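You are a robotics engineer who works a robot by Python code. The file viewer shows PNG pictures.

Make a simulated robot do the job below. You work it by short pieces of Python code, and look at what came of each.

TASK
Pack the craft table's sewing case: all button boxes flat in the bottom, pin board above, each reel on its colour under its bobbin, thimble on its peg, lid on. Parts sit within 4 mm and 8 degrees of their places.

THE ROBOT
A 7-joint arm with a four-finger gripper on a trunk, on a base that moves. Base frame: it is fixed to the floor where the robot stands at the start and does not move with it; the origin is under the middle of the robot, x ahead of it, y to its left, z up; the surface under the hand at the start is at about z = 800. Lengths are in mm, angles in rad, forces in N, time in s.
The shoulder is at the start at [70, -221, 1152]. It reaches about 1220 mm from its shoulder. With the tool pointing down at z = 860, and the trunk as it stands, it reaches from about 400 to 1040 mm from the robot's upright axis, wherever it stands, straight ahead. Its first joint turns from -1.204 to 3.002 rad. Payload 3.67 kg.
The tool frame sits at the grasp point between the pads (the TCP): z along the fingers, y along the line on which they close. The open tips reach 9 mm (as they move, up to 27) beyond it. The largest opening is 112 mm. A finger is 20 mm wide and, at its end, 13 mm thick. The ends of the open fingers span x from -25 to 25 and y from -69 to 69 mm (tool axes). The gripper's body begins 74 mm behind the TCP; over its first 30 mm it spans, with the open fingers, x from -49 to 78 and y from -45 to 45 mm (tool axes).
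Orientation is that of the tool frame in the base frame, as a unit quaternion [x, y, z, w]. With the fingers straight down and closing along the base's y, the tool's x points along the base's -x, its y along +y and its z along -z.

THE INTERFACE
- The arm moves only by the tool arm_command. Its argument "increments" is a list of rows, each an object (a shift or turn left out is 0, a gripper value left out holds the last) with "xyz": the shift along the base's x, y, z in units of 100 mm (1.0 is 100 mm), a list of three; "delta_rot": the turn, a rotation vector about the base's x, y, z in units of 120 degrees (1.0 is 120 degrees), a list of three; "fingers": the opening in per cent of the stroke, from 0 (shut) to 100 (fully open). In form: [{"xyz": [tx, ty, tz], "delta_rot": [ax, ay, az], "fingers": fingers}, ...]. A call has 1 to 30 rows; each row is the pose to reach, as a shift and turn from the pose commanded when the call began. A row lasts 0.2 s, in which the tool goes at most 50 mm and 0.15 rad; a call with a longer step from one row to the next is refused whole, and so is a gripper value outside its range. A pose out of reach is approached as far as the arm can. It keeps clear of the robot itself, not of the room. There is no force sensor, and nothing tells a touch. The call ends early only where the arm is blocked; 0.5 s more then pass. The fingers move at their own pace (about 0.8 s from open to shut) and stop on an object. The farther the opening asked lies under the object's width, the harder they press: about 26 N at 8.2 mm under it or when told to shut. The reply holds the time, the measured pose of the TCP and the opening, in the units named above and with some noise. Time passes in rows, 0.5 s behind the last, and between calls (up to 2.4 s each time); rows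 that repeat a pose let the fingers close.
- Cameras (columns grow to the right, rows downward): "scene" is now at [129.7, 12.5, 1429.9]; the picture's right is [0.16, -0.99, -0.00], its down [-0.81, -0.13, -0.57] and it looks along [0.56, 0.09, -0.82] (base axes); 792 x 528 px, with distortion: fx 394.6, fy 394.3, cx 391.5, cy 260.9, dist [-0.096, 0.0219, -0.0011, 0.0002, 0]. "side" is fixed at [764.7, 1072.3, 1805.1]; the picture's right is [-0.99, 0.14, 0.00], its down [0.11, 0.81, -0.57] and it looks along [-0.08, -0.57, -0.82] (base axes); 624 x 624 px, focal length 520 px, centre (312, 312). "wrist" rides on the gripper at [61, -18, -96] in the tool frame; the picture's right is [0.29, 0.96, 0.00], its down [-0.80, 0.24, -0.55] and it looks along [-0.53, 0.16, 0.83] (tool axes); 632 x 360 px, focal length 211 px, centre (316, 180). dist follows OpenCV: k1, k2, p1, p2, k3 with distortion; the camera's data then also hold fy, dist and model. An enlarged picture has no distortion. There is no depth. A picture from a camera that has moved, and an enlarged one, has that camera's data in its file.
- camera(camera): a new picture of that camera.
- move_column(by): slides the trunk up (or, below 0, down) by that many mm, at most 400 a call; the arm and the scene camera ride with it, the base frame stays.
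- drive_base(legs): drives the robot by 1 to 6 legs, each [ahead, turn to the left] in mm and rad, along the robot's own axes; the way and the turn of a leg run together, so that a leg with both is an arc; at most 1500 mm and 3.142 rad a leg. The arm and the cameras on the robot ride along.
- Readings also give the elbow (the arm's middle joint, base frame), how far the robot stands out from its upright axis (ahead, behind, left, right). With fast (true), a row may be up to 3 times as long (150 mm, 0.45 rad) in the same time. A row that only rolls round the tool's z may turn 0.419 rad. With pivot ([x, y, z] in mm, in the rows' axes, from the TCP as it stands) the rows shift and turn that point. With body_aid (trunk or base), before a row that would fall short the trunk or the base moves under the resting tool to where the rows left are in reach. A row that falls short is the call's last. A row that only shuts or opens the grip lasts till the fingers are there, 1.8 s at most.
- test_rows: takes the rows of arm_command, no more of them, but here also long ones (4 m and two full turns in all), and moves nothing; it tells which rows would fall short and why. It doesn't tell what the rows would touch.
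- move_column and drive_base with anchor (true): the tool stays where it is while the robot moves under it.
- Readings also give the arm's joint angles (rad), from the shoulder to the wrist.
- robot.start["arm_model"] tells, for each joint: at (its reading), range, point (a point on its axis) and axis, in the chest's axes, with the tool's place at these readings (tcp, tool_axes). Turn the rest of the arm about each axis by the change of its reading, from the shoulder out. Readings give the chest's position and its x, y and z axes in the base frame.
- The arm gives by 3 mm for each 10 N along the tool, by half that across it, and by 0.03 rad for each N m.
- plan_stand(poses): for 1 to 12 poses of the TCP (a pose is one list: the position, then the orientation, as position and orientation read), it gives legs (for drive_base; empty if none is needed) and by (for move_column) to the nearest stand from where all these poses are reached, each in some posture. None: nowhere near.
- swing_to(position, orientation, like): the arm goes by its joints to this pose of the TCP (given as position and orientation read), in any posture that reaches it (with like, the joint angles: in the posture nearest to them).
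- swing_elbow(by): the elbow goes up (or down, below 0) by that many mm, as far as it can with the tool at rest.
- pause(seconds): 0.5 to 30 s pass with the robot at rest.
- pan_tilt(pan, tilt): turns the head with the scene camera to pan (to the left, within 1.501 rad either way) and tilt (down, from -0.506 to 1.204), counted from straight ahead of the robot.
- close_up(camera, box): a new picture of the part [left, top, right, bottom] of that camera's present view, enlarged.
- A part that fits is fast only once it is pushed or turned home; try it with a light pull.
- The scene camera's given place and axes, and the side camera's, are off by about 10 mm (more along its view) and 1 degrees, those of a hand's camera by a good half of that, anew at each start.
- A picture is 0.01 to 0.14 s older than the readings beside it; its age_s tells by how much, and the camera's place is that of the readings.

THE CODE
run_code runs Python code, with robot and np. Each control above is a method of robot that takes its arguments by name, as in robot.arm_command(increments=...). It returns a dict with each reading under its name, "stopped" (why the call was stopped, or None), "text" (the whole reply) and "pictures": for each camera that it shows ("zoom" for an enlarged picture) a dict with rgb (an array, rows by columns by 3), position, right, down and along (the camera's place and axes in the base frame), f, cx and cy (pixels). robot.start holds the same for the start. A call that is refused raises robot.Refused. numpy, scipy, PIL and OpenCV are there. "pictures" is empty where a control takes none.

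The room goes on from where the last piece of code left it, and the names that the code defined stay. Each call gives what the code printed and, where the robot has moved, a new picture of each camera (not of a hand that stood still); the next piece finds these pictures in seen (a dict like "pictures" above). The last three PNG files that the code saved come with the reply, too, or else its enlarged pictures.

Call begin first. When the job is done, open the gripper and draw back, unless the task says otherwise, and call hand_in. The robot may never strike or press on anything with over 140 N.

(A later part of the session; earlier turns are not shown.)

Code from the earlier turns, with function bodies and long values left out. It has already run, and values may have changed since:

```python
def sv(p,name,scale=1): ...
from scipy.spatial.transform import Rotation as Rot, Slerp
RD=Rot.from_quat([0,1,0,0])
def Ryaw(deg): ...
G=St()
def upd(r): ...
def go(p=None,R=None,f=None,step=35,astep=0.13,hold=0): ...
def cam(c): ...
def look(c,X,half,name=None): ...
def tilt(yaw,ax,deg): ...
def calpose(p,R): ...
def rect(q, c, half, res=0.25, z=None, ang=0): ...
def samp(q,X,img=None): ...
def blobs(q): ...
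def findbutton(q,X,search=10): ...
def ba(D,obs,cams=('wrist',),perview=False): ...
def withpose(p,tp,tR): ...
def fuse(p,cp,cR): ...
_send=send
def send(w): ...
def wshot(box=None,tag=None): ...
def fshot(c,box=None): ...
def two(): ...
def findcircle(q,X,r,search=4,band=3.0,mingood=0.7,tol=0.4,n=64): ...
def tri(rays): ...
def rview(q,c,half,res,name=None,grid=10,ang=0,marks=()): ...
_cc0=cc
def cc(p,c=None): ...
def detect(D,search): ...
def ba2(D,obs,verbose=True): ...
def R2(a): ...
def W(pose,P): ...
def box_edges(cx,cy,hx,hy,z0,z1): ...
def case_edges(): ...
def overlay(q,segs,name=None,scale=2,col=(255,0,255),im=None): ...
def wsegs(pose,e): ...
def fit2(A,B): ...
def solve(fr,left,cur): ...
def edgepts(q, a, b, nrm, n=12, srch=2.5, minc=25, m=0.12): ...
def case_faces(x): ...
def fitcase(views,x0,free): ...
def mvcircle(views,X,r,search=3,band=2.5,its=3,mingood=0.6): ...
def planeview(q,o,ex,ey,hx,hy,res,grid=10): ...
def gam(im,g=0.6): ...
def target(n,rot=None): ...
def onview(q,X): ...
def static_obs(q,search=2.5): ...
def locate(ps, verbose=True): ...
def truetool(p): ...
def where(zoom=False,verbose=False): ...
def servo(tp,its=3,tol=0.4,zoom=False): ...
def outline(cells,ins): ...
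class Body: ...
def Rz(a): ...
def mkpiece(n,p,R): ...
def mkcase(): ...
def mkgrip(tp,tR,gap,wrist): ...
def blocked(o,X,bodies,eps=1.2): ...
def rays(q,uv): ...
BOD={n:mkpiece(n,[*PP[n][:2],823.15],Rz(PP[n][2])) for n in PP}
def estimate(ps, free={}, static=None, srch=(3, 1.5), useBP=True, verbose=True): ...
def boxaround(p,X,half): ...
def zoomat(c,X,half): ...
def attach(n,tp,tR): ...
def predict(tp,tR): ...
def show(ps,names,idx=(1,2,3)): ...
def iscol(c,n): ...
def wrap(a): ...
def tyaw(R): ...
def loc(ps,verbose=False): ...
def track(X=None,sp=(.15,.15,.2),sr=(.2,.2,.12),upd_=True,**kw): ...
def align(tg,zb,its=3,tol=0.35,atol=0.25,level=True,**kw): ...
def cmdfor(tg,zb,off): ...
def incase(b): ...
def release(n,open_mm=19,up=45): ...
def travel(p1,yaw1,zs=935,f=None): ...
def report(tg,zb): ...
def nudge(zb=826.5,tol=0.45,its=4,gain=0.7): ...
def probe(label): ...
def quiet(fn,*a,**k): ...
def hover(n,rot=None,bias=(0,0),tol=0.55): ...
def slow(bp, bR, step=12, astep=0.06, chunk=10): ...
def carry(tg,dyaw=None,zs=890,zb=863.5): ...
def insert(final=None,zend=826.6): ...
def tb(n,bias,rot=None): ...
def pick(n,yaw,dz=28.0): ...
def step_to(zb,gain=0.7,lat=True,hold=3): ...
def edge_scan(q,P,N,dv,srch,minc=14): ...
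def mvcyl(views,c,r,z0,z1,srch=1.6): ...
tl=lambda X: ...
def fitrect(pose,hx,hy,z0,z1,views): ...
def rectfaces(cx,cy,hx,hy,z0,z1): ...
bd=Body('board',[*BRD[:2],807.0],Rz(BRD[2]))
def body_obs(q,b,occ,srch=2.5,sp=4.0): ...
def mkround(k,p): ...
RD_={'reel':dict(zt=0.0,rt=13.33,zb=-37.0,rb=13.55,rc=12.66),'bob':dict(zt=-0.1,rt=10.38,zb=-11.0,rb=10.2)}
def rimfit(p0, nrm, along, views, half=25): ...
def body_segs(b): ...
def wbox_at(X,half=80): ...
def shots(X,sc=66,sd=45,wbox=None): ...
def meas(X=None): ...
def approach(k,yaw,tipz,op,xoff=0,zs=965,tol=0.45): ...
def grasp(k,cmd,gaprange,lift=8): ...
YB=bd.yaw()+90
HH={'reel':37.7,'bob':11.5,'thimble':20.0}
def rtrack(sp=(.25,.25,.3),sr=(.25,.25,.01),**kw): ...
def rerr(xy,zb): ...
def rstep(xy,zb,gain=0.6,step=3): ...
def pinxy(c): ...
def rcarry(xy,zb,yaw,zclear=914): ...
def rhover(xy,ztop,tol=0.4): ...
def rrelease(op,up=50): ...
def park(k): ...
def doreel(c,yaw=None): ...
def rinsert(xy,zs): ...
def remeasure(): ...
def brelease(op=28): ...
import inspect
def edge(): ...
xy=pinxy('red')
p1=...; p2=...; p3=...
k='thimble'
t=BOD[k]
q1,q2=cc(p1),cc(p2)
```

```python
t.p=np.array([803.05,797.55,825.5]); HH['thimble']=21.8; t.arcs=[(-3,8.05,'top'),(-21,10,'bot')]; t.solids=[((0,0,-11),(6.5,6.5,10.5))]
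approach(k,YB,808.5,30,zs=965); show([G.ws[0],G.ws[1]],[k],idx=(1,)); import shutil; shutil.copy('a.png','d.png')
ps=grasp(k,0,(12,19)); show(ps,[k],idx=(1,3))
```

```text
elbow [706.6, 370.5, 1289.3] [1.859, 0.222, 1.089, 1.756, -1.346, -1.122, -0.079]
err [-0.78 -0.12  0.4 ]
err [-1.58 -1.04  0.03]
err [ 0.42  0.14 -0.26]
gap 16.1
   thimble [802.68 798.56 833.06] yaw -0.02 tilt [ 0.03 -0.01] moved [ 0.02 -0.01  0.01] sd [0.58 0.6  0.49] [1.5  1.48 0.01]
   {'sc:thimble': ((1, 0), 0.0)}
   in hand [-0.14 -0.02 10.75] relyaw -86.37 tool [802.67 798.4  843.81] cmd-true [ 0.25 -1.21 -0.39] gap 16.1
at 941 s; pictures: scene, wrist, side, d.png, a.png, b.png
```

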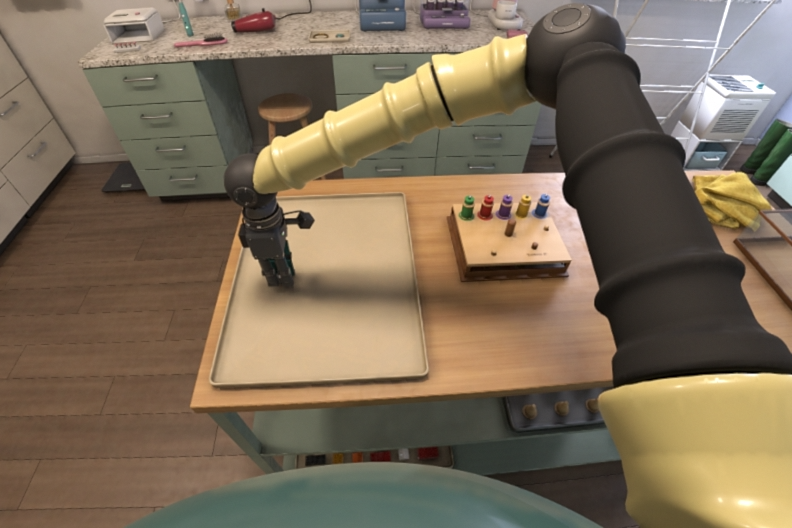

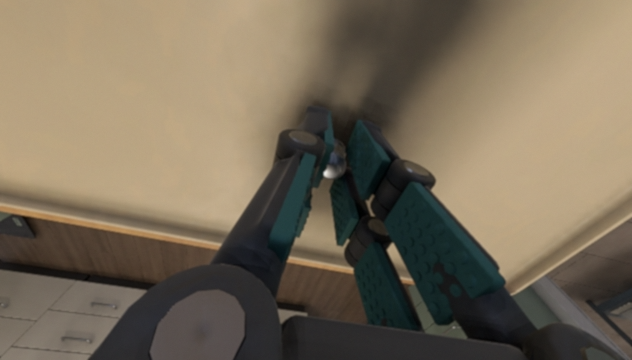

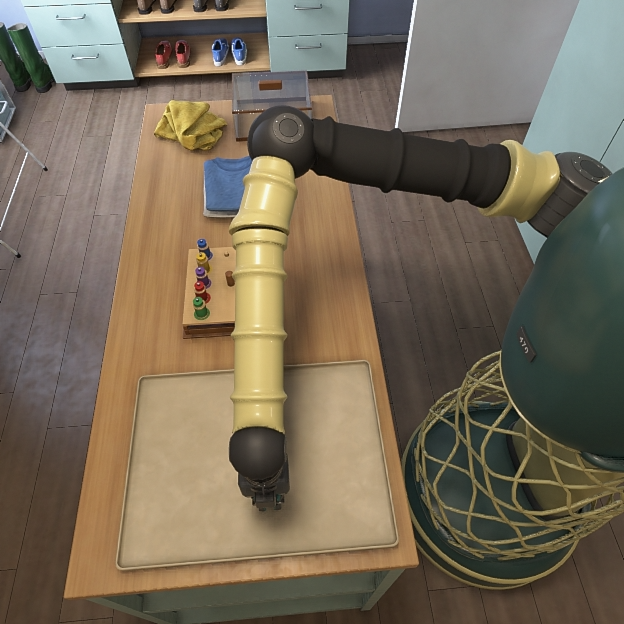

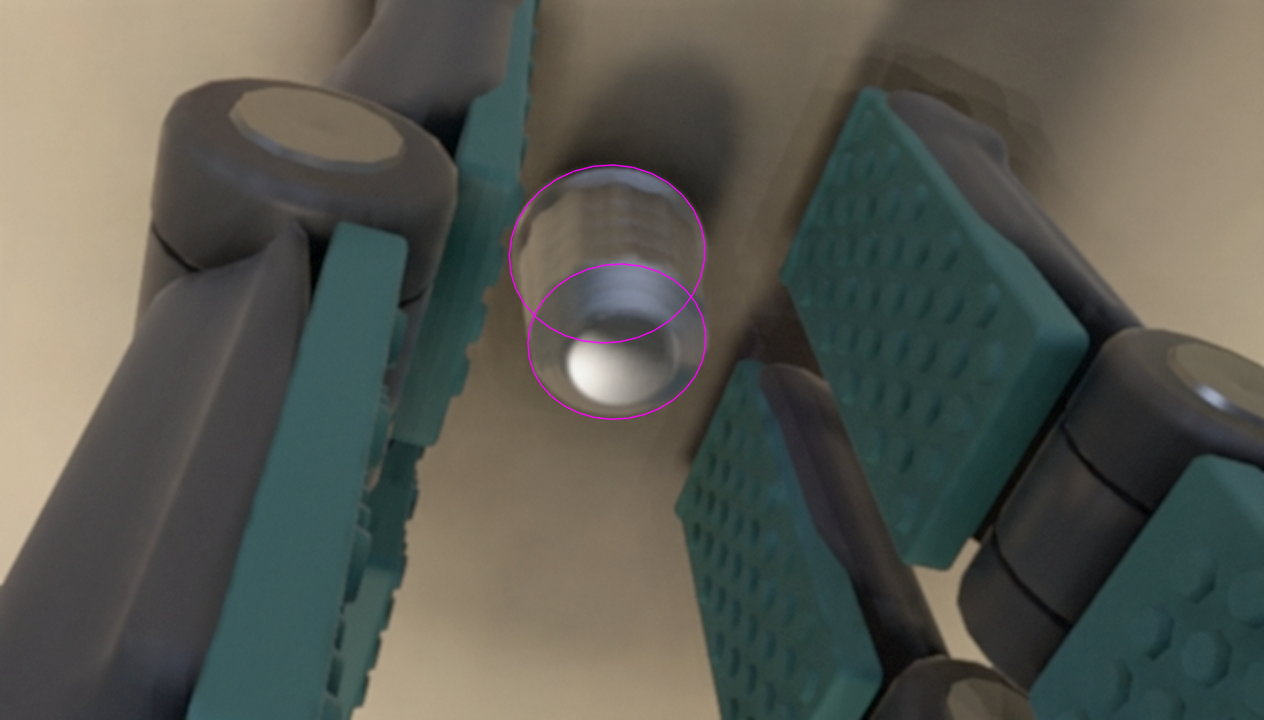

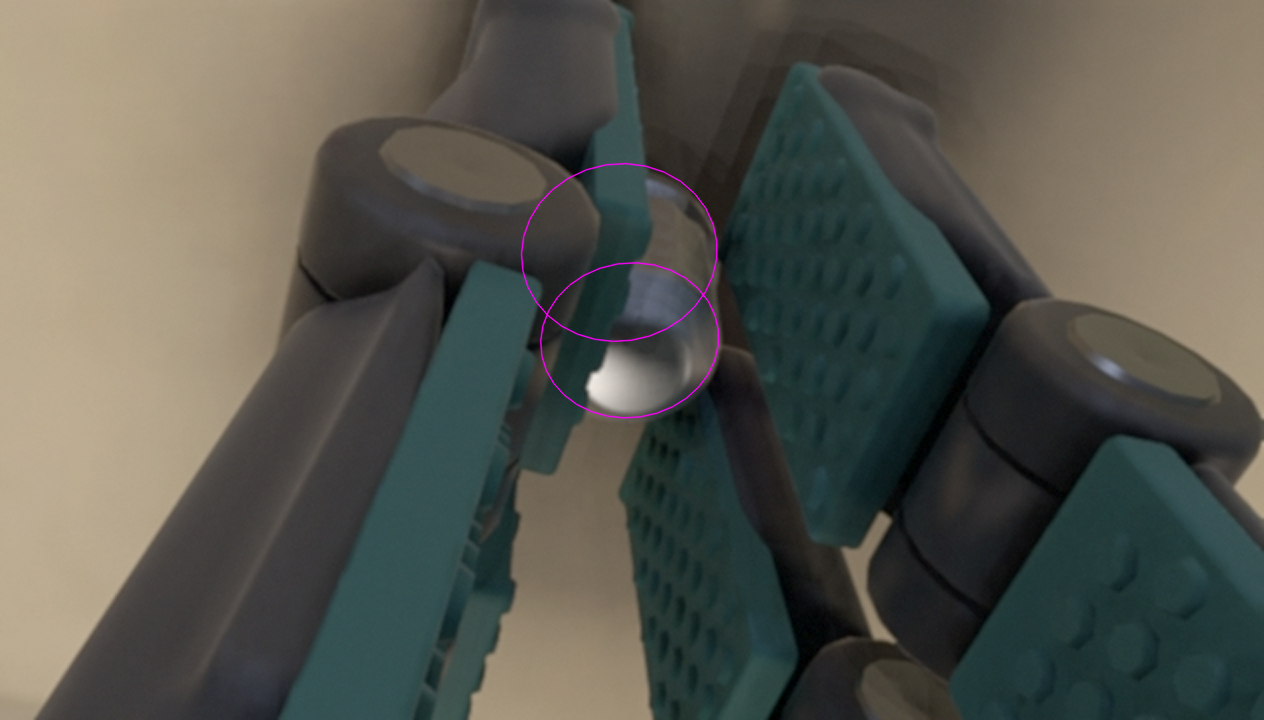

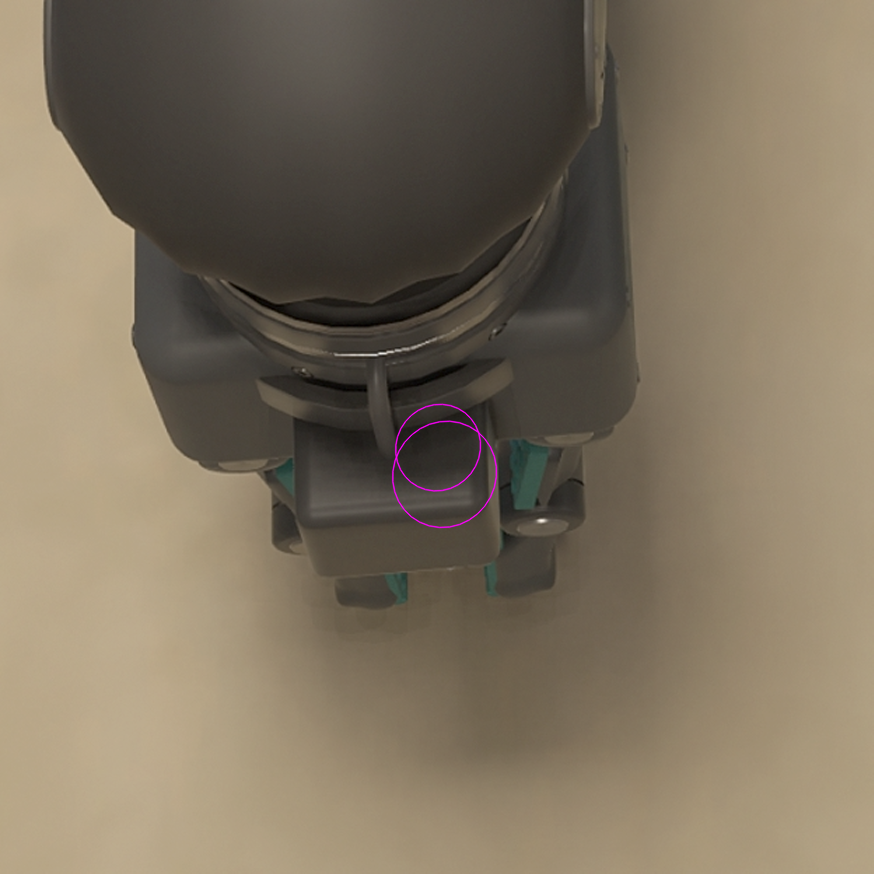

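```python
G.hp=np.array([-0.3,0,9.5]); G.hR=RD.inv()*Rz(-YB); xy=bd.w([-54.93,-40,0])[:2]; print(xy)
rcarry(xy,872,YB); print(G.log); show(G.ps,[k])
```

```text
[798.25 268.04]
gaps [16.1, 16.1]
gaps [16.1, 16.1, 15.9]
gaps [15.9, 15.9]
elbow [430.5, -15.6, 1252.8] [2.058, 1.157, 0.899, 1.958, -1.473, -1.297, -0.771]
 ERR [-0.12 -1.36 -0.04] tilt [ 0.06 -0.13] hp [-0.34  0.08  9.52] gap 15.9
   thimble [798.39 269.35 893.84] yaw 0.11 tilt [ 0.06 -0.13] moved [-0.07  0.03 -0.03] sd [0.29 0.27 0.31] [0.25 0.25 0.01]
   {'si:thimble': ((14, 0), 0.12)}
   in hand [-0.34  0.08  9.52] relyaw -86.25 tool [798.46 268.98 903.36] cmd-true [-0.23 -1.24 -0.06] gap 15.9
at 960 s; pictures: scene, wrist, side, a.png, b.png, c.png
```

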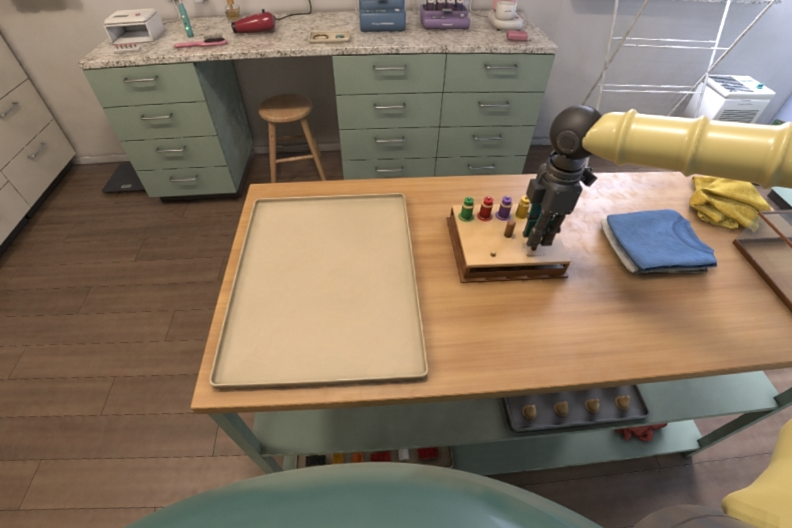

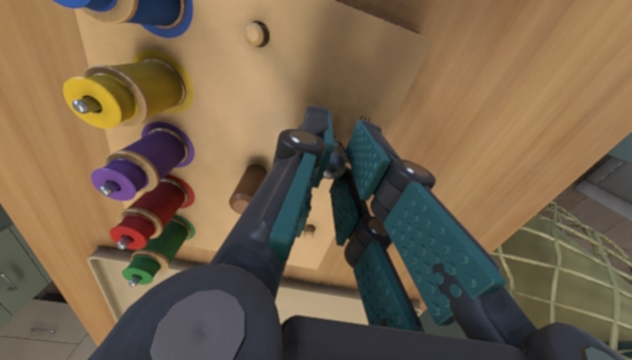

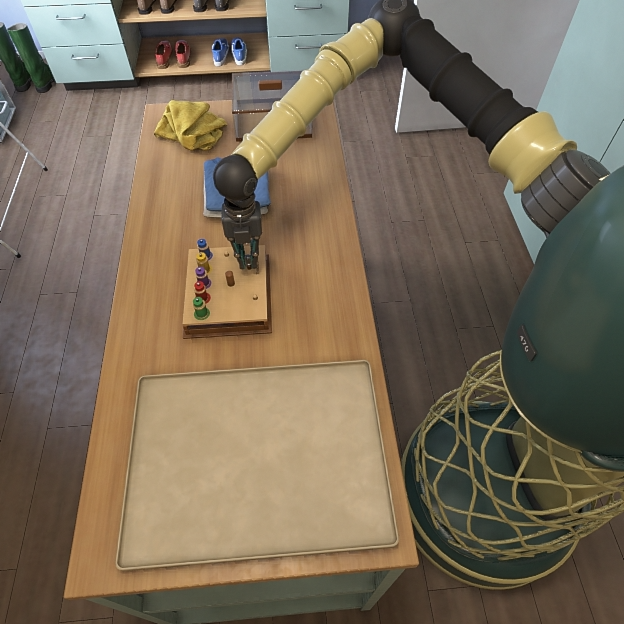

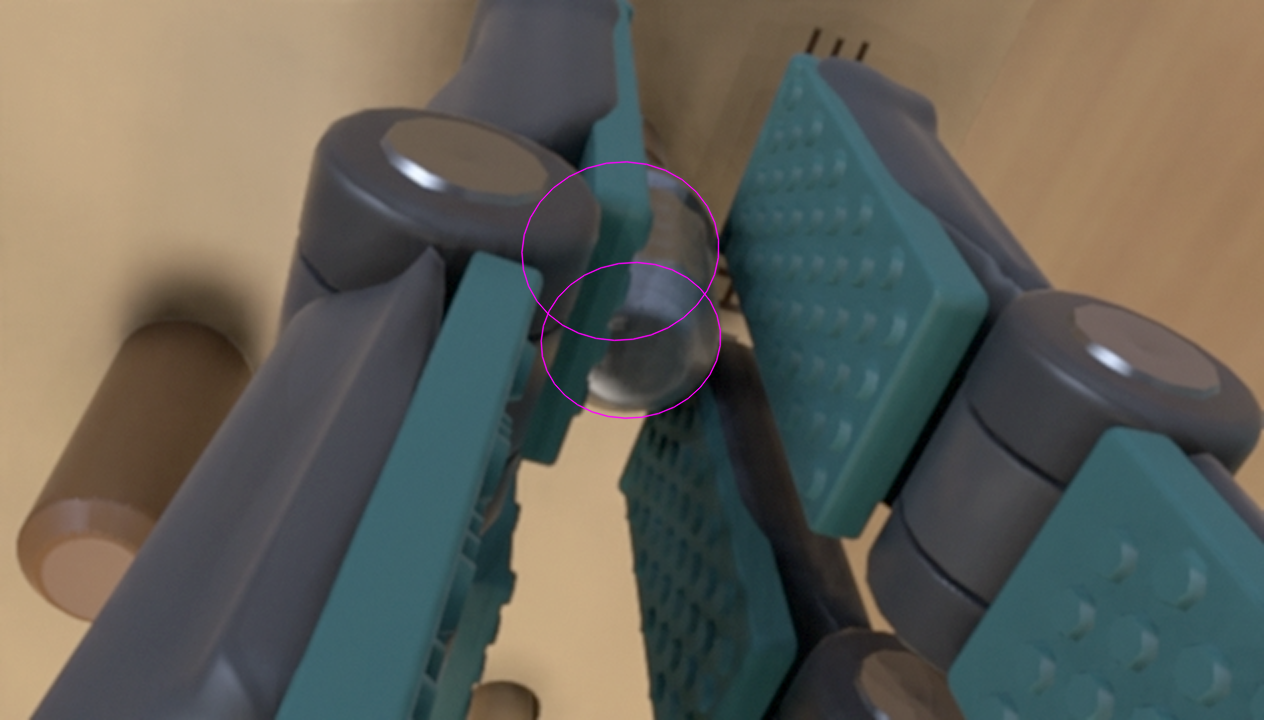

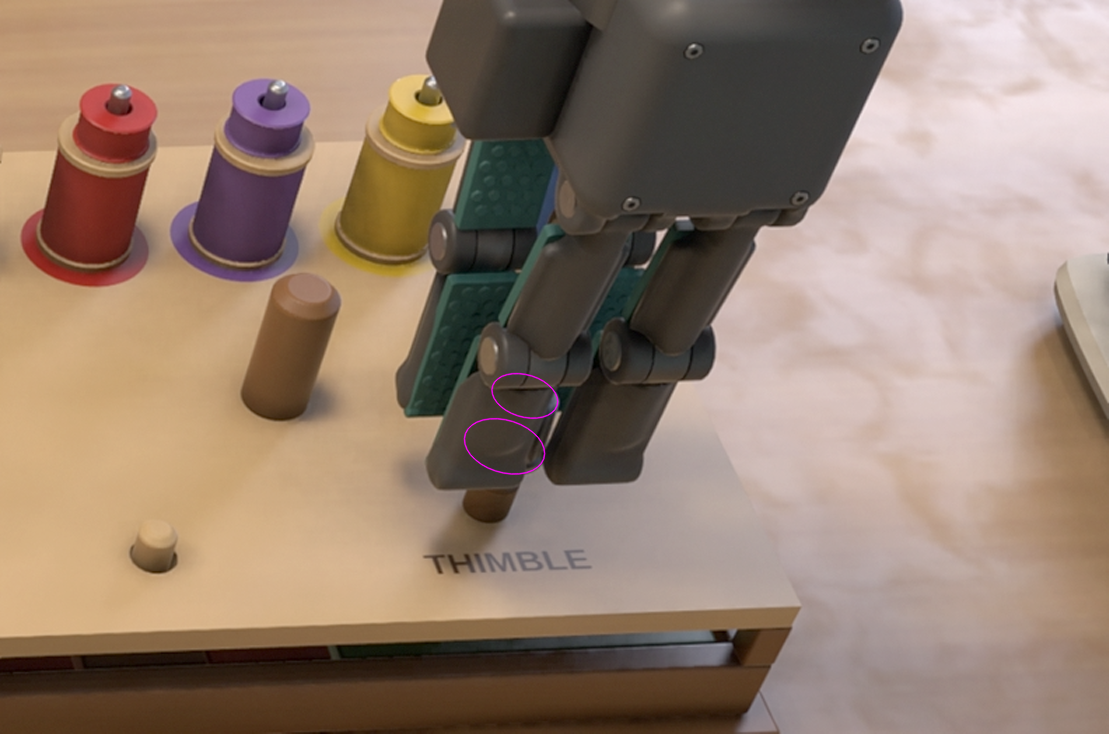

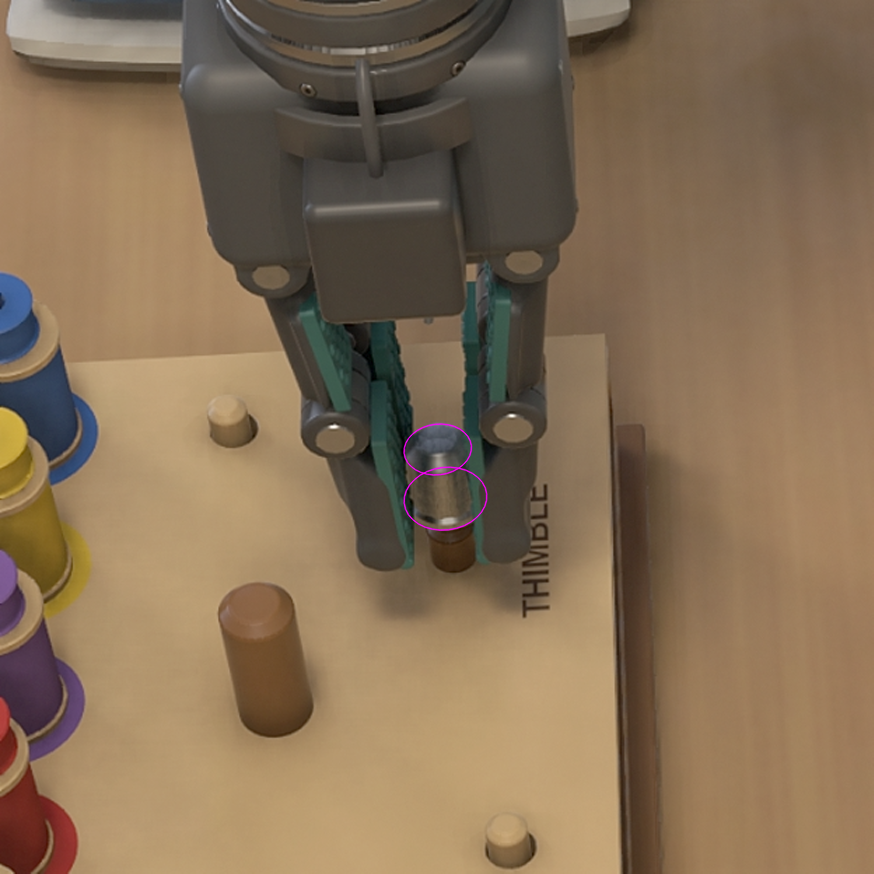

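```python
G.hp=np.array([-0.55,0,9.8]); rhover(xy,863.5); ok=rinsert(xy,(860,855,851.3)); print(ok); show(G.ps,[k])
```

```text
ERR [ 0.07 -0.45 -0.46] tilt [ 0.06 -0.14] hp [-0.44  0.06  9.66] gap 15.9
 ERR [-0.03  0.14 -0.11] tilt [ 0.12 -0.15] hp [-0.5   0.16  9.64] gap 15.9
   thimble [798.32 267.84 886.91] yaw 0.09 tilt [ 0.12 -0.15] moved [-0.11  0.02 -0.02] sd [0.22 0.19 0.22] [0.25 0.25 0.01]
   {'si:thimble': ((12, 0), 0.15)}
   in hand [-0.5   0.16  9.64] relyaw -86.25 tool [798.47 267.31 896.55] cmd-true [-0.27 -0.83 -0.57] gap 15.9

 ERR [-0.93  0.29  0.01] tilt [ 0.12 -0.12] hp [-0.48  0.13  9.63] gap 15.9
 ERR [ 0.42 -0.87  0.15] tilt [ 0.19 -0.01] hp [-0.38  0.47  9.59] gap 15.9
 ERR [ 0.74  0.36 -0.34] tilt [ 0.21 -0.05] hp [-0.42  0.59  9.71] gap 15.9
True
at 967 s; pictures: scene, wrist, side, a.png, b.png, c.png
```

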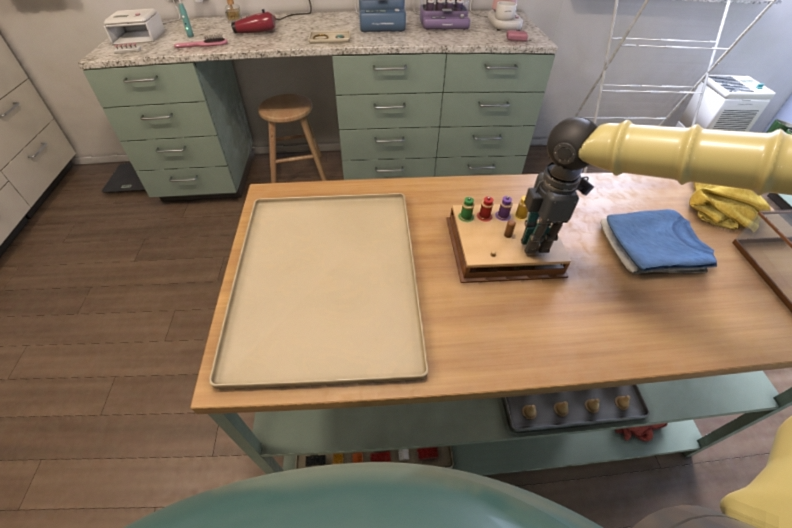

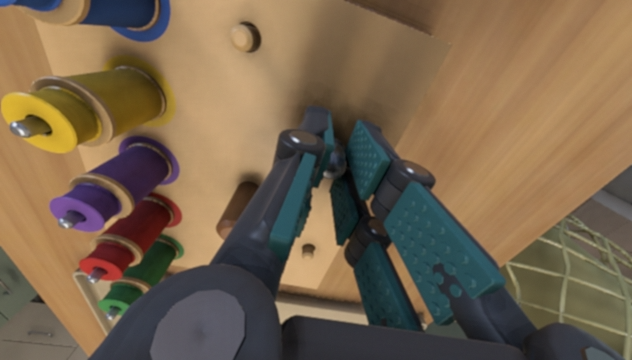

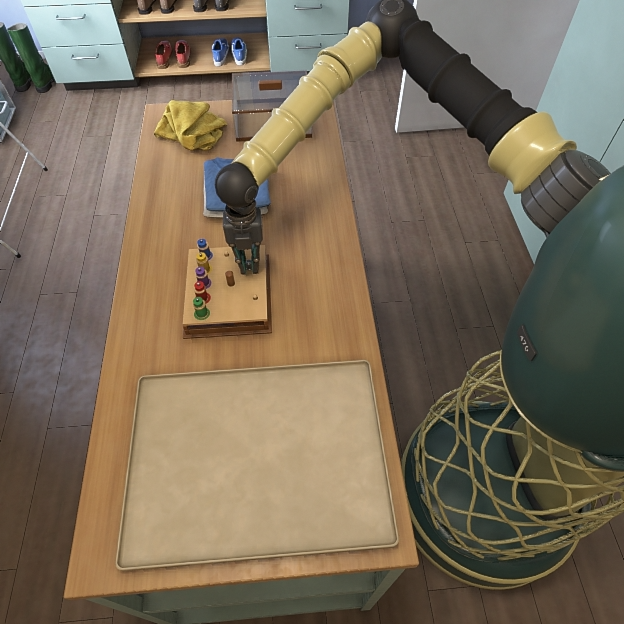

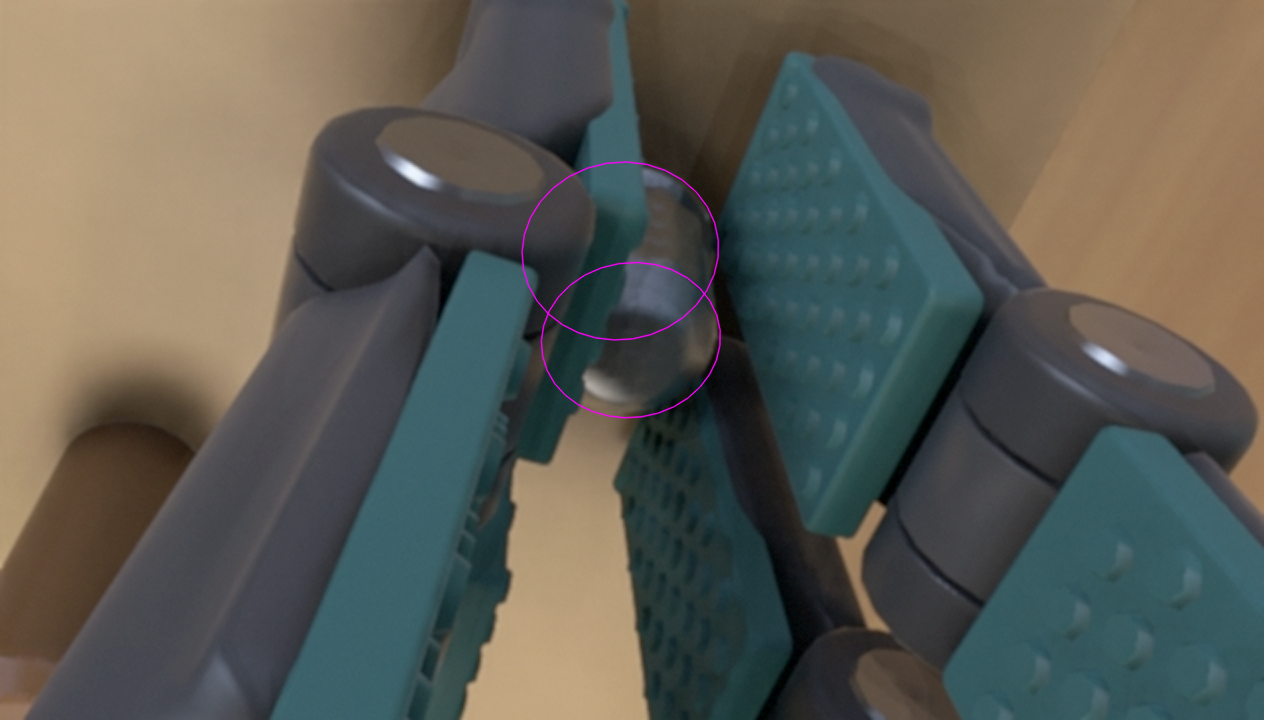

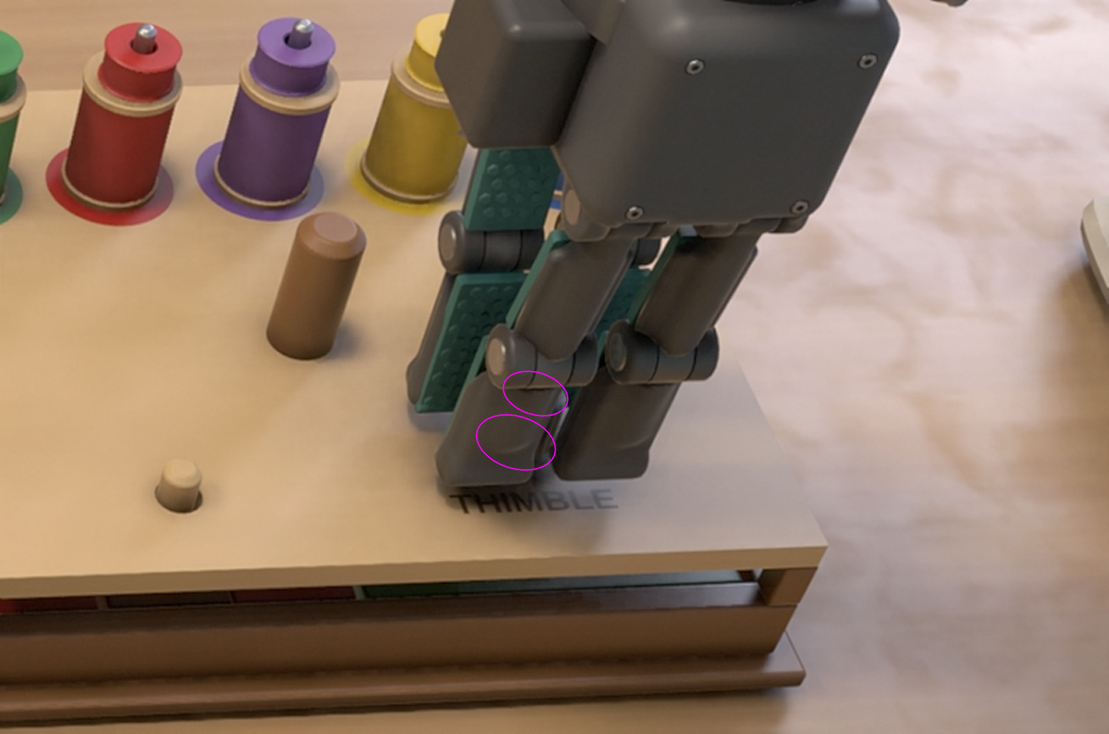

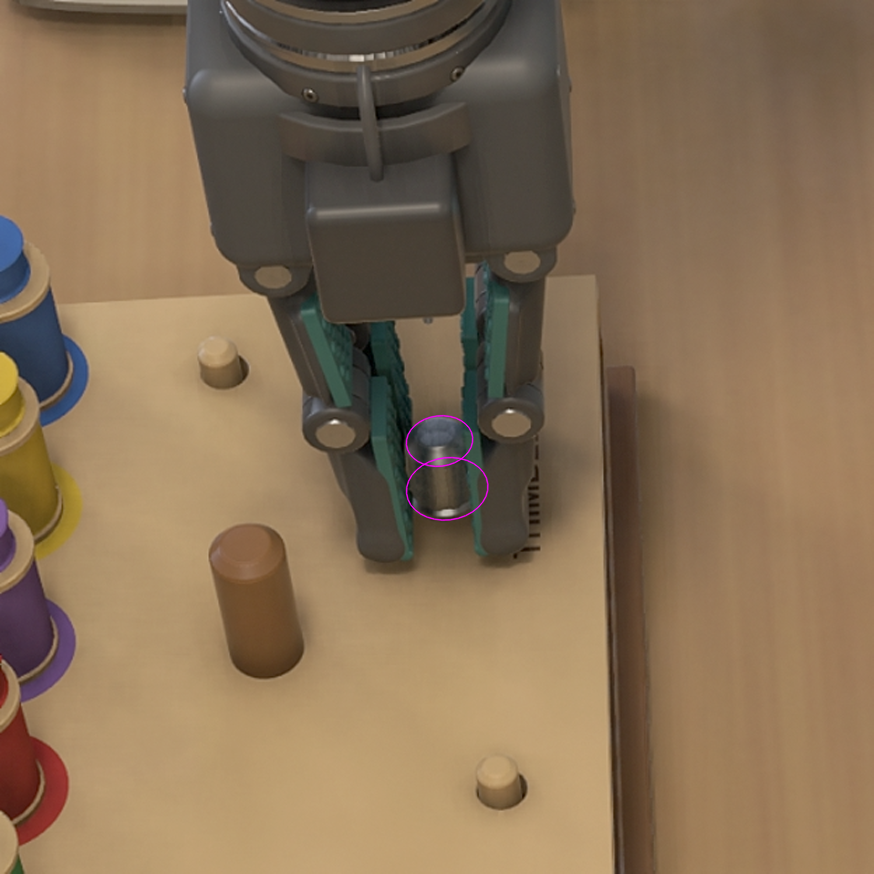

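```python
brelease(25); show(G.ps,[k],idx=(1,2,3)); park(k)
```

```text
thimble [798.33 267.47 871.43] yaw -0.00 tilt [ 0.31 -0.11] moved [ 0.74 -0.18 -2.01] sd [0.12 0.17 0.15] [0.45 0.44 0.01]
   board [855.85 303.77 849.9 ] yaw -3.96 tilt [0.01 0.01] moved [-0.   -0.32 -0.01] sd [0.06 0.12 0.05] [0.01 0.01 0.05]
   {'wr:board': ((55, 0), 0.25), 'wr:thimble': ((24, 0), 0.12), 'sc:board': ((101, 0), 0.1), 'sc:thimble': ((18, 0), 0.1), 'si:board': ((81, 0), 0.07), 'si:thimble': ((34, 0), 0.08)}
thimble on board [-54.87 -40.18  21.52] board [ -1.1   -0.89 849.9   -0.38]
at 971 s; pictures: scene, wrist, side, a.png, b.png, c.png
```

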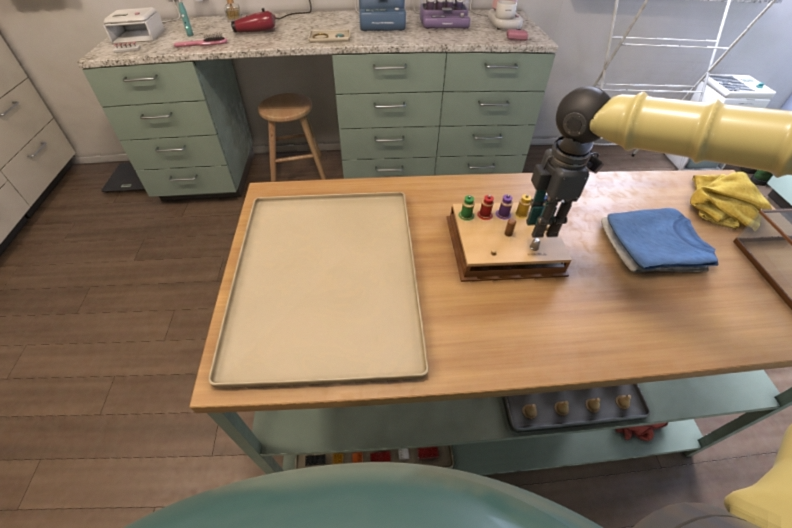

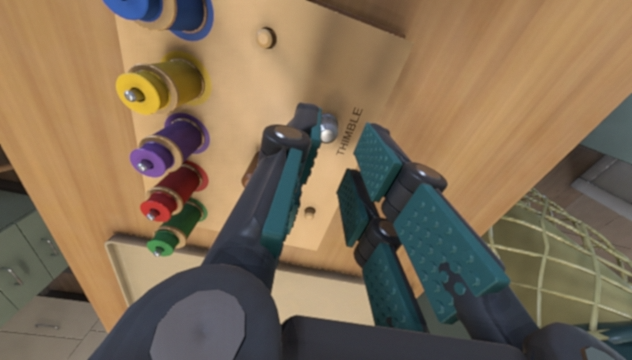

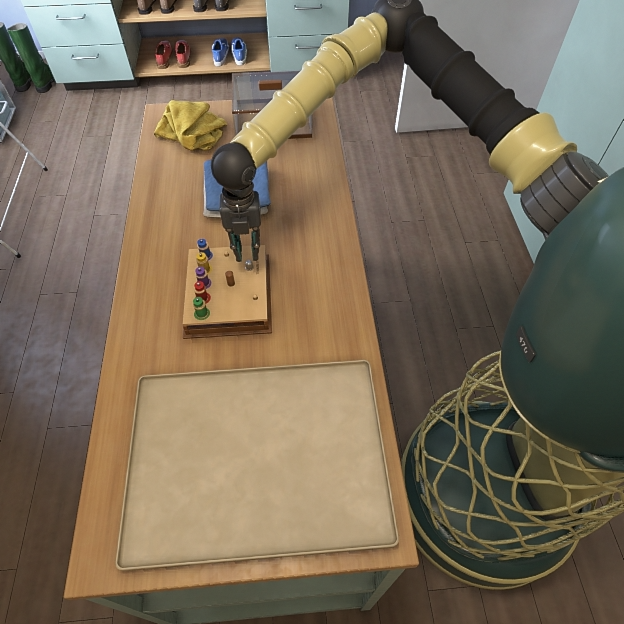

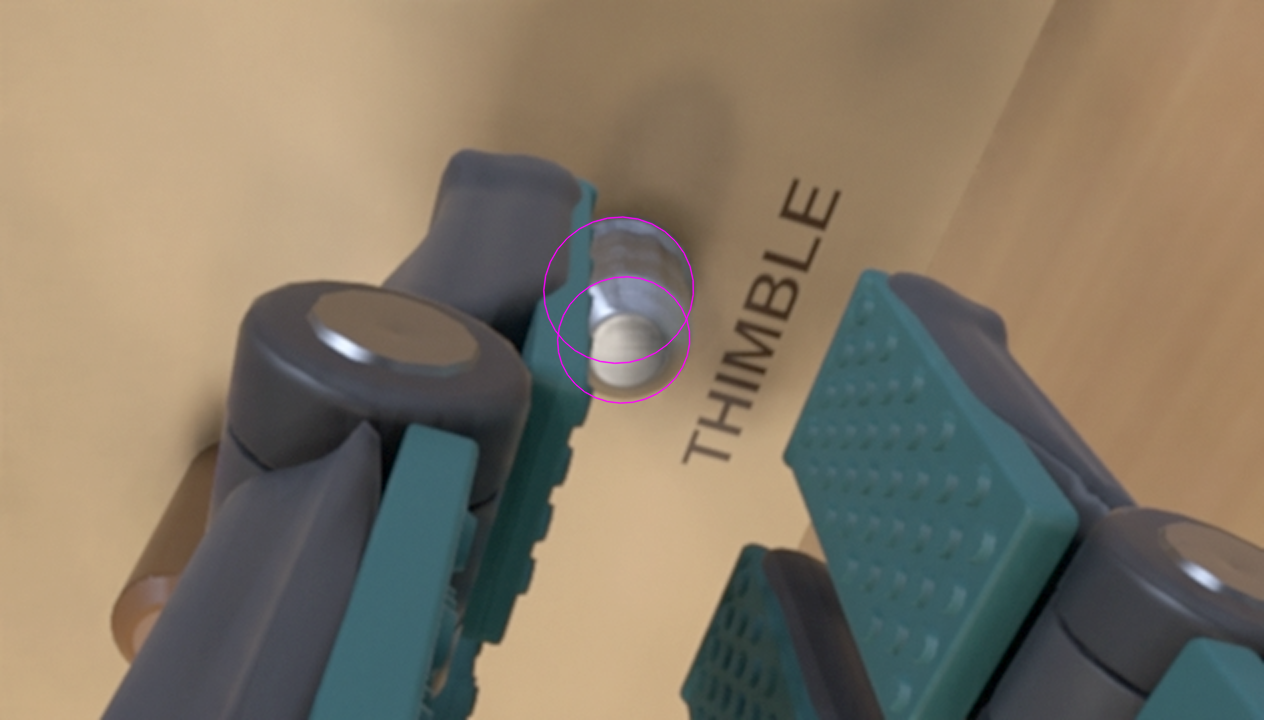

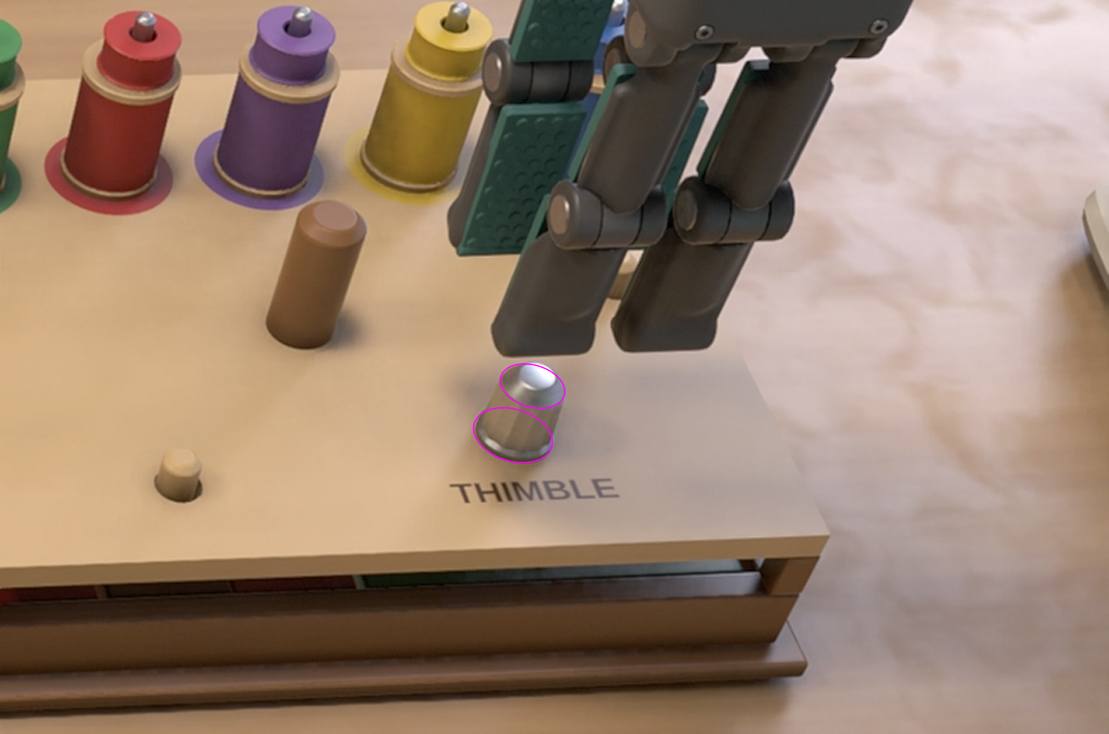

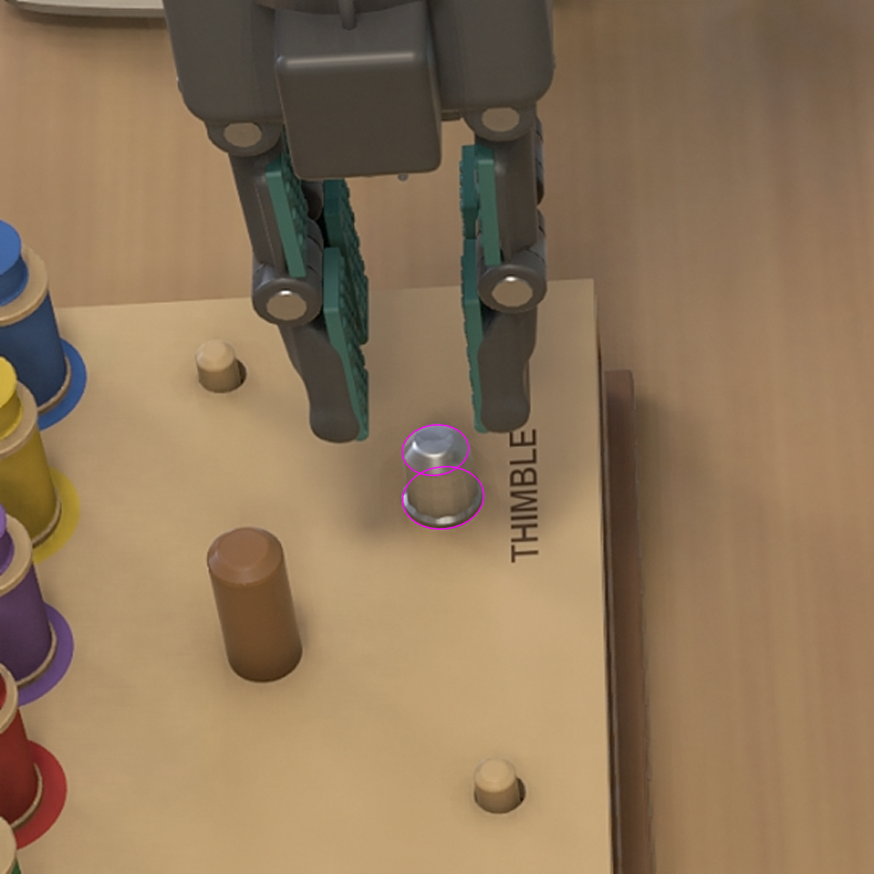

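```python
go([*G.cp[:2],1010],step=25); travel([700,60,1080],YB,zs=1080)
ps=remeasure(); print(incase(bd)); print(G.r['text'])
q=Ryaw(-4).as_quat(); q2=Ryaw(86).as_quat()
print(robot.plan_stand(poses=[[680,-370,935,*q],[680,-370,1100,*q],[856,304,935,*q2],[856,304,1100,*q2]])['text'])
p1=zoomat('side',[680,-370,860],150); sv(p1['rgb'],'a.png')
```

```text
elbow [254.1, -71.4, 1173.4] [2.445, 1.555, 0.97, 1.901, -1.466, -1.827, -1.14]
   board [855.88 303.94 849.89] yaw -3.91 tilt [0.01 0.01] moved [ 0.03  0.17 -0.01] sd [0.06 0.1  0.05] [0.01 0.01 0.05]
   plate [856.64 304.36  -0.  ] yaw -3.79 tilt [-0. -0.] moved [0.26 0.19 0.  ] sd [0.17 0.19 0.05] [0.01 0.01 0.06]
   {'wr:board': ((33, 0), 0.29), 'wr:plate': ((4, 0), 0.21), 'sc:board': ((328, 0), 0.09), 'sc:plate': ((172, 0), 0.11), 'si:board': ((226, 0), 0.08), 'si:plate': ((87, 0), 0.14)}
[ -1.08  -0.71 849.89  -0.33]
clock: 977.7
position: [698.8, 59.6, 1079.2]
orientation: [-0.684, 0.729, 0.002, 0.0]
finger_gap: 24.8
joint angles: [2.445, 1.555, 0.97, 1.901, -1.466, -1.827, -1.14]
elbow: [254.1, -71.4, 1173.4]
joints allow a turn about the tool's z of: [4.014, -1.745]
trunk travel left (down, up): [-608.0, 232.0]
robot x, y, heading: [130.4, 667.2, 0.017]
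stands out: [614.0, 280.0, 300.0, 818.0]
chest position: [131.9, 666.4, 1161.6]
chest axes: [[0.9999, 0.0142, -0.0002], [-0.0142, 0.9999, 0.0013], [0.0002, -0.0013, 1.0]]
head pan, tilt: [-0.152, 0.848]
legs: [[0.0, -1.107], [167.7, 0.0], [0.0, 1.107]]
by: 0.0
at 978 s; pictures: scene, wrist, side, a.png
```

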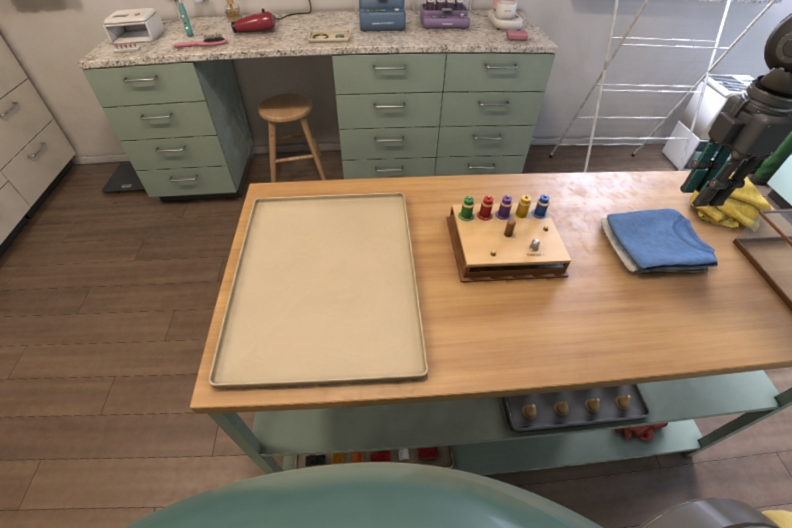

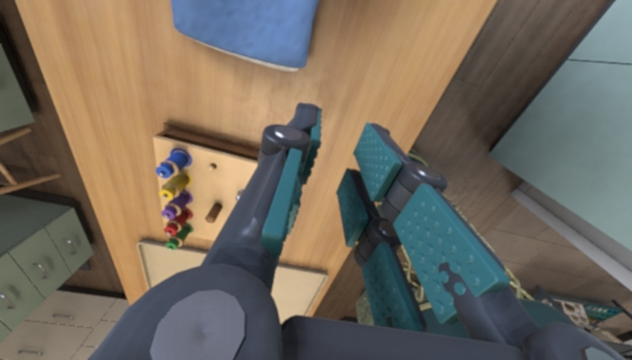

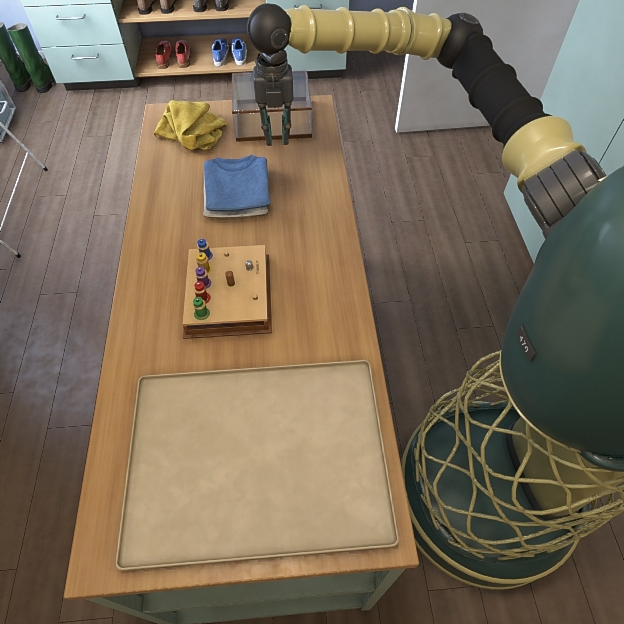

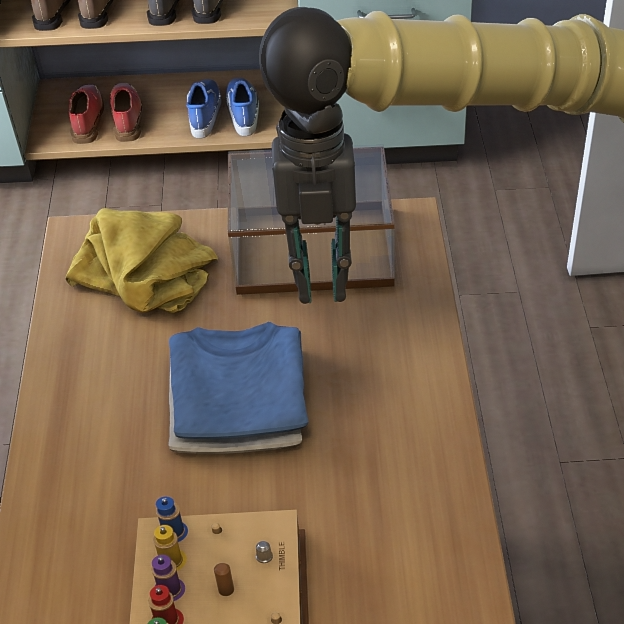

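```python
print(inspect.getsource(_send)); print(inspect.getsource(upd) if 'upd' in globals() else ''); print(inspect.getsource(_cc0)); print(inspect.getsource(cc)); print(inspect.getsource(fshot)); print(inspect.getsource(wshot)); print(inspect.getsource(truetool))
travel([640,480,1080],40,zs=1080); print(G.r['text'])
```

```text
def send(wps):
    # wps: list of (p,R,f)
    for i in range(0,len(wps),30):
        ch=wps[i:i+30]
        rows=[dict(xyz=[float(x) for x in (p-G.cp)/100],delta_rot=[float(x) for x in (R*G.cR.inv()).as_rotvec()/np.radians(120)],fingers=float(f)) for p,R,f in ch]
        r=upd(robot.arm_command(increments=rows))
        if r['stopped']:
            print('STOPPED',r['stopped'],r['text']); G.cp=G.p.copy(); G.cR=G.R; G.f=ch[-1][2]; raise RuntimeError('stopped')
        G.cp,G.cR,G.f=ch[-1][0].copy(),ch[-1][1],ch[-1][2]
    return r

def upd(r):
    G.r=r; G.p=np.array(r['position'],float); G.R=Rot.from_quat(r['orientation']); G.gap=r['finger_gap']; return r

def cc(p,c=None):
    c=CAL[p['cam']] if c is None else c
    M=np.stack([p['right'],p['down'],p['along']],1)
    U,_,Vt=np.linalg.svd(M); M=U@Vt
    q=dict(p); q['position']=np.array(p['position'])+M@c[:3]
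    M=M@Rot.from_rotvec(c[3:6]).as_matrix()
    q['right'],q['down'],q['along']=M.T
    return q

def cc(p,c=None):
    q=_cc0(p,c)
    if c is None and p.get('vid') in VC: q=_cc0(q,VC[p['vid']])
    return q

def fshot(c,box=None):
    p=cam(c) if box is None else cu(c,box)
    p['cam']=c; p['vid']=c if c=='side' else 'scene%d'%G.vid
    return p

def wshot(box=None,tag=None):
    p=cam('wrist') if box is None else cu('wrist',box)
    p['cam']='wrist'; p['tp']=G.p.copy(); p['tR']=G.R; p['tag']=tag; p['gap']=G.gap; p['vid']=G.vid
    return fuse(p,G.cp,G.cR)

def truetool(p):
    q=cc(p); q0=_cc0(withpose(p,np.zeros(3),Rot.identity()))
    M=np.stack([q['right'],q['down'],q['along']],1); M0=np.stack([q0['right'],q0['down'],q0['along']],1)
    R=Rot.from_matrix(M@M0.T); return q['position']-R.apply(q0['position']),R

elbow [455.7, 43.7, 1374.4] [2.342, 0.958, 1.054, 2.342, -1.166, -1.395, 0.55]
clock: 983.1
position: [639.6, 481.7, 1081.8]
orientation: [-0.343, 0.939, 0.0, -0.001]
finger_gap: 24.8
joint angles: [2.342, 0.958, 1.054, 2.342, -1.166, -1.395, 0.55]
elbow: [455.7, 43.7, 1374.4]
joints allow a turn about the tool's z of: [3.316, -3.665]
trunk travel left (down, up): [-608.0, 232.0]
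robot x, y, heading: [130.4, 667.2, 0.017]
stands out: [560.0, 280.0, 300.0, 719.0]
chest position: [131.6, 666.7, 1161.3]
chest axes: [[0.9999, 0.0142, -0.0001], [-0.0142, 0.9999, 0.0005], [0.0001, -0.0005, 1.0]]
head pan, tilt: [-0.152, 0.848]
at 983 s; pictures: scene, wrist, side
```

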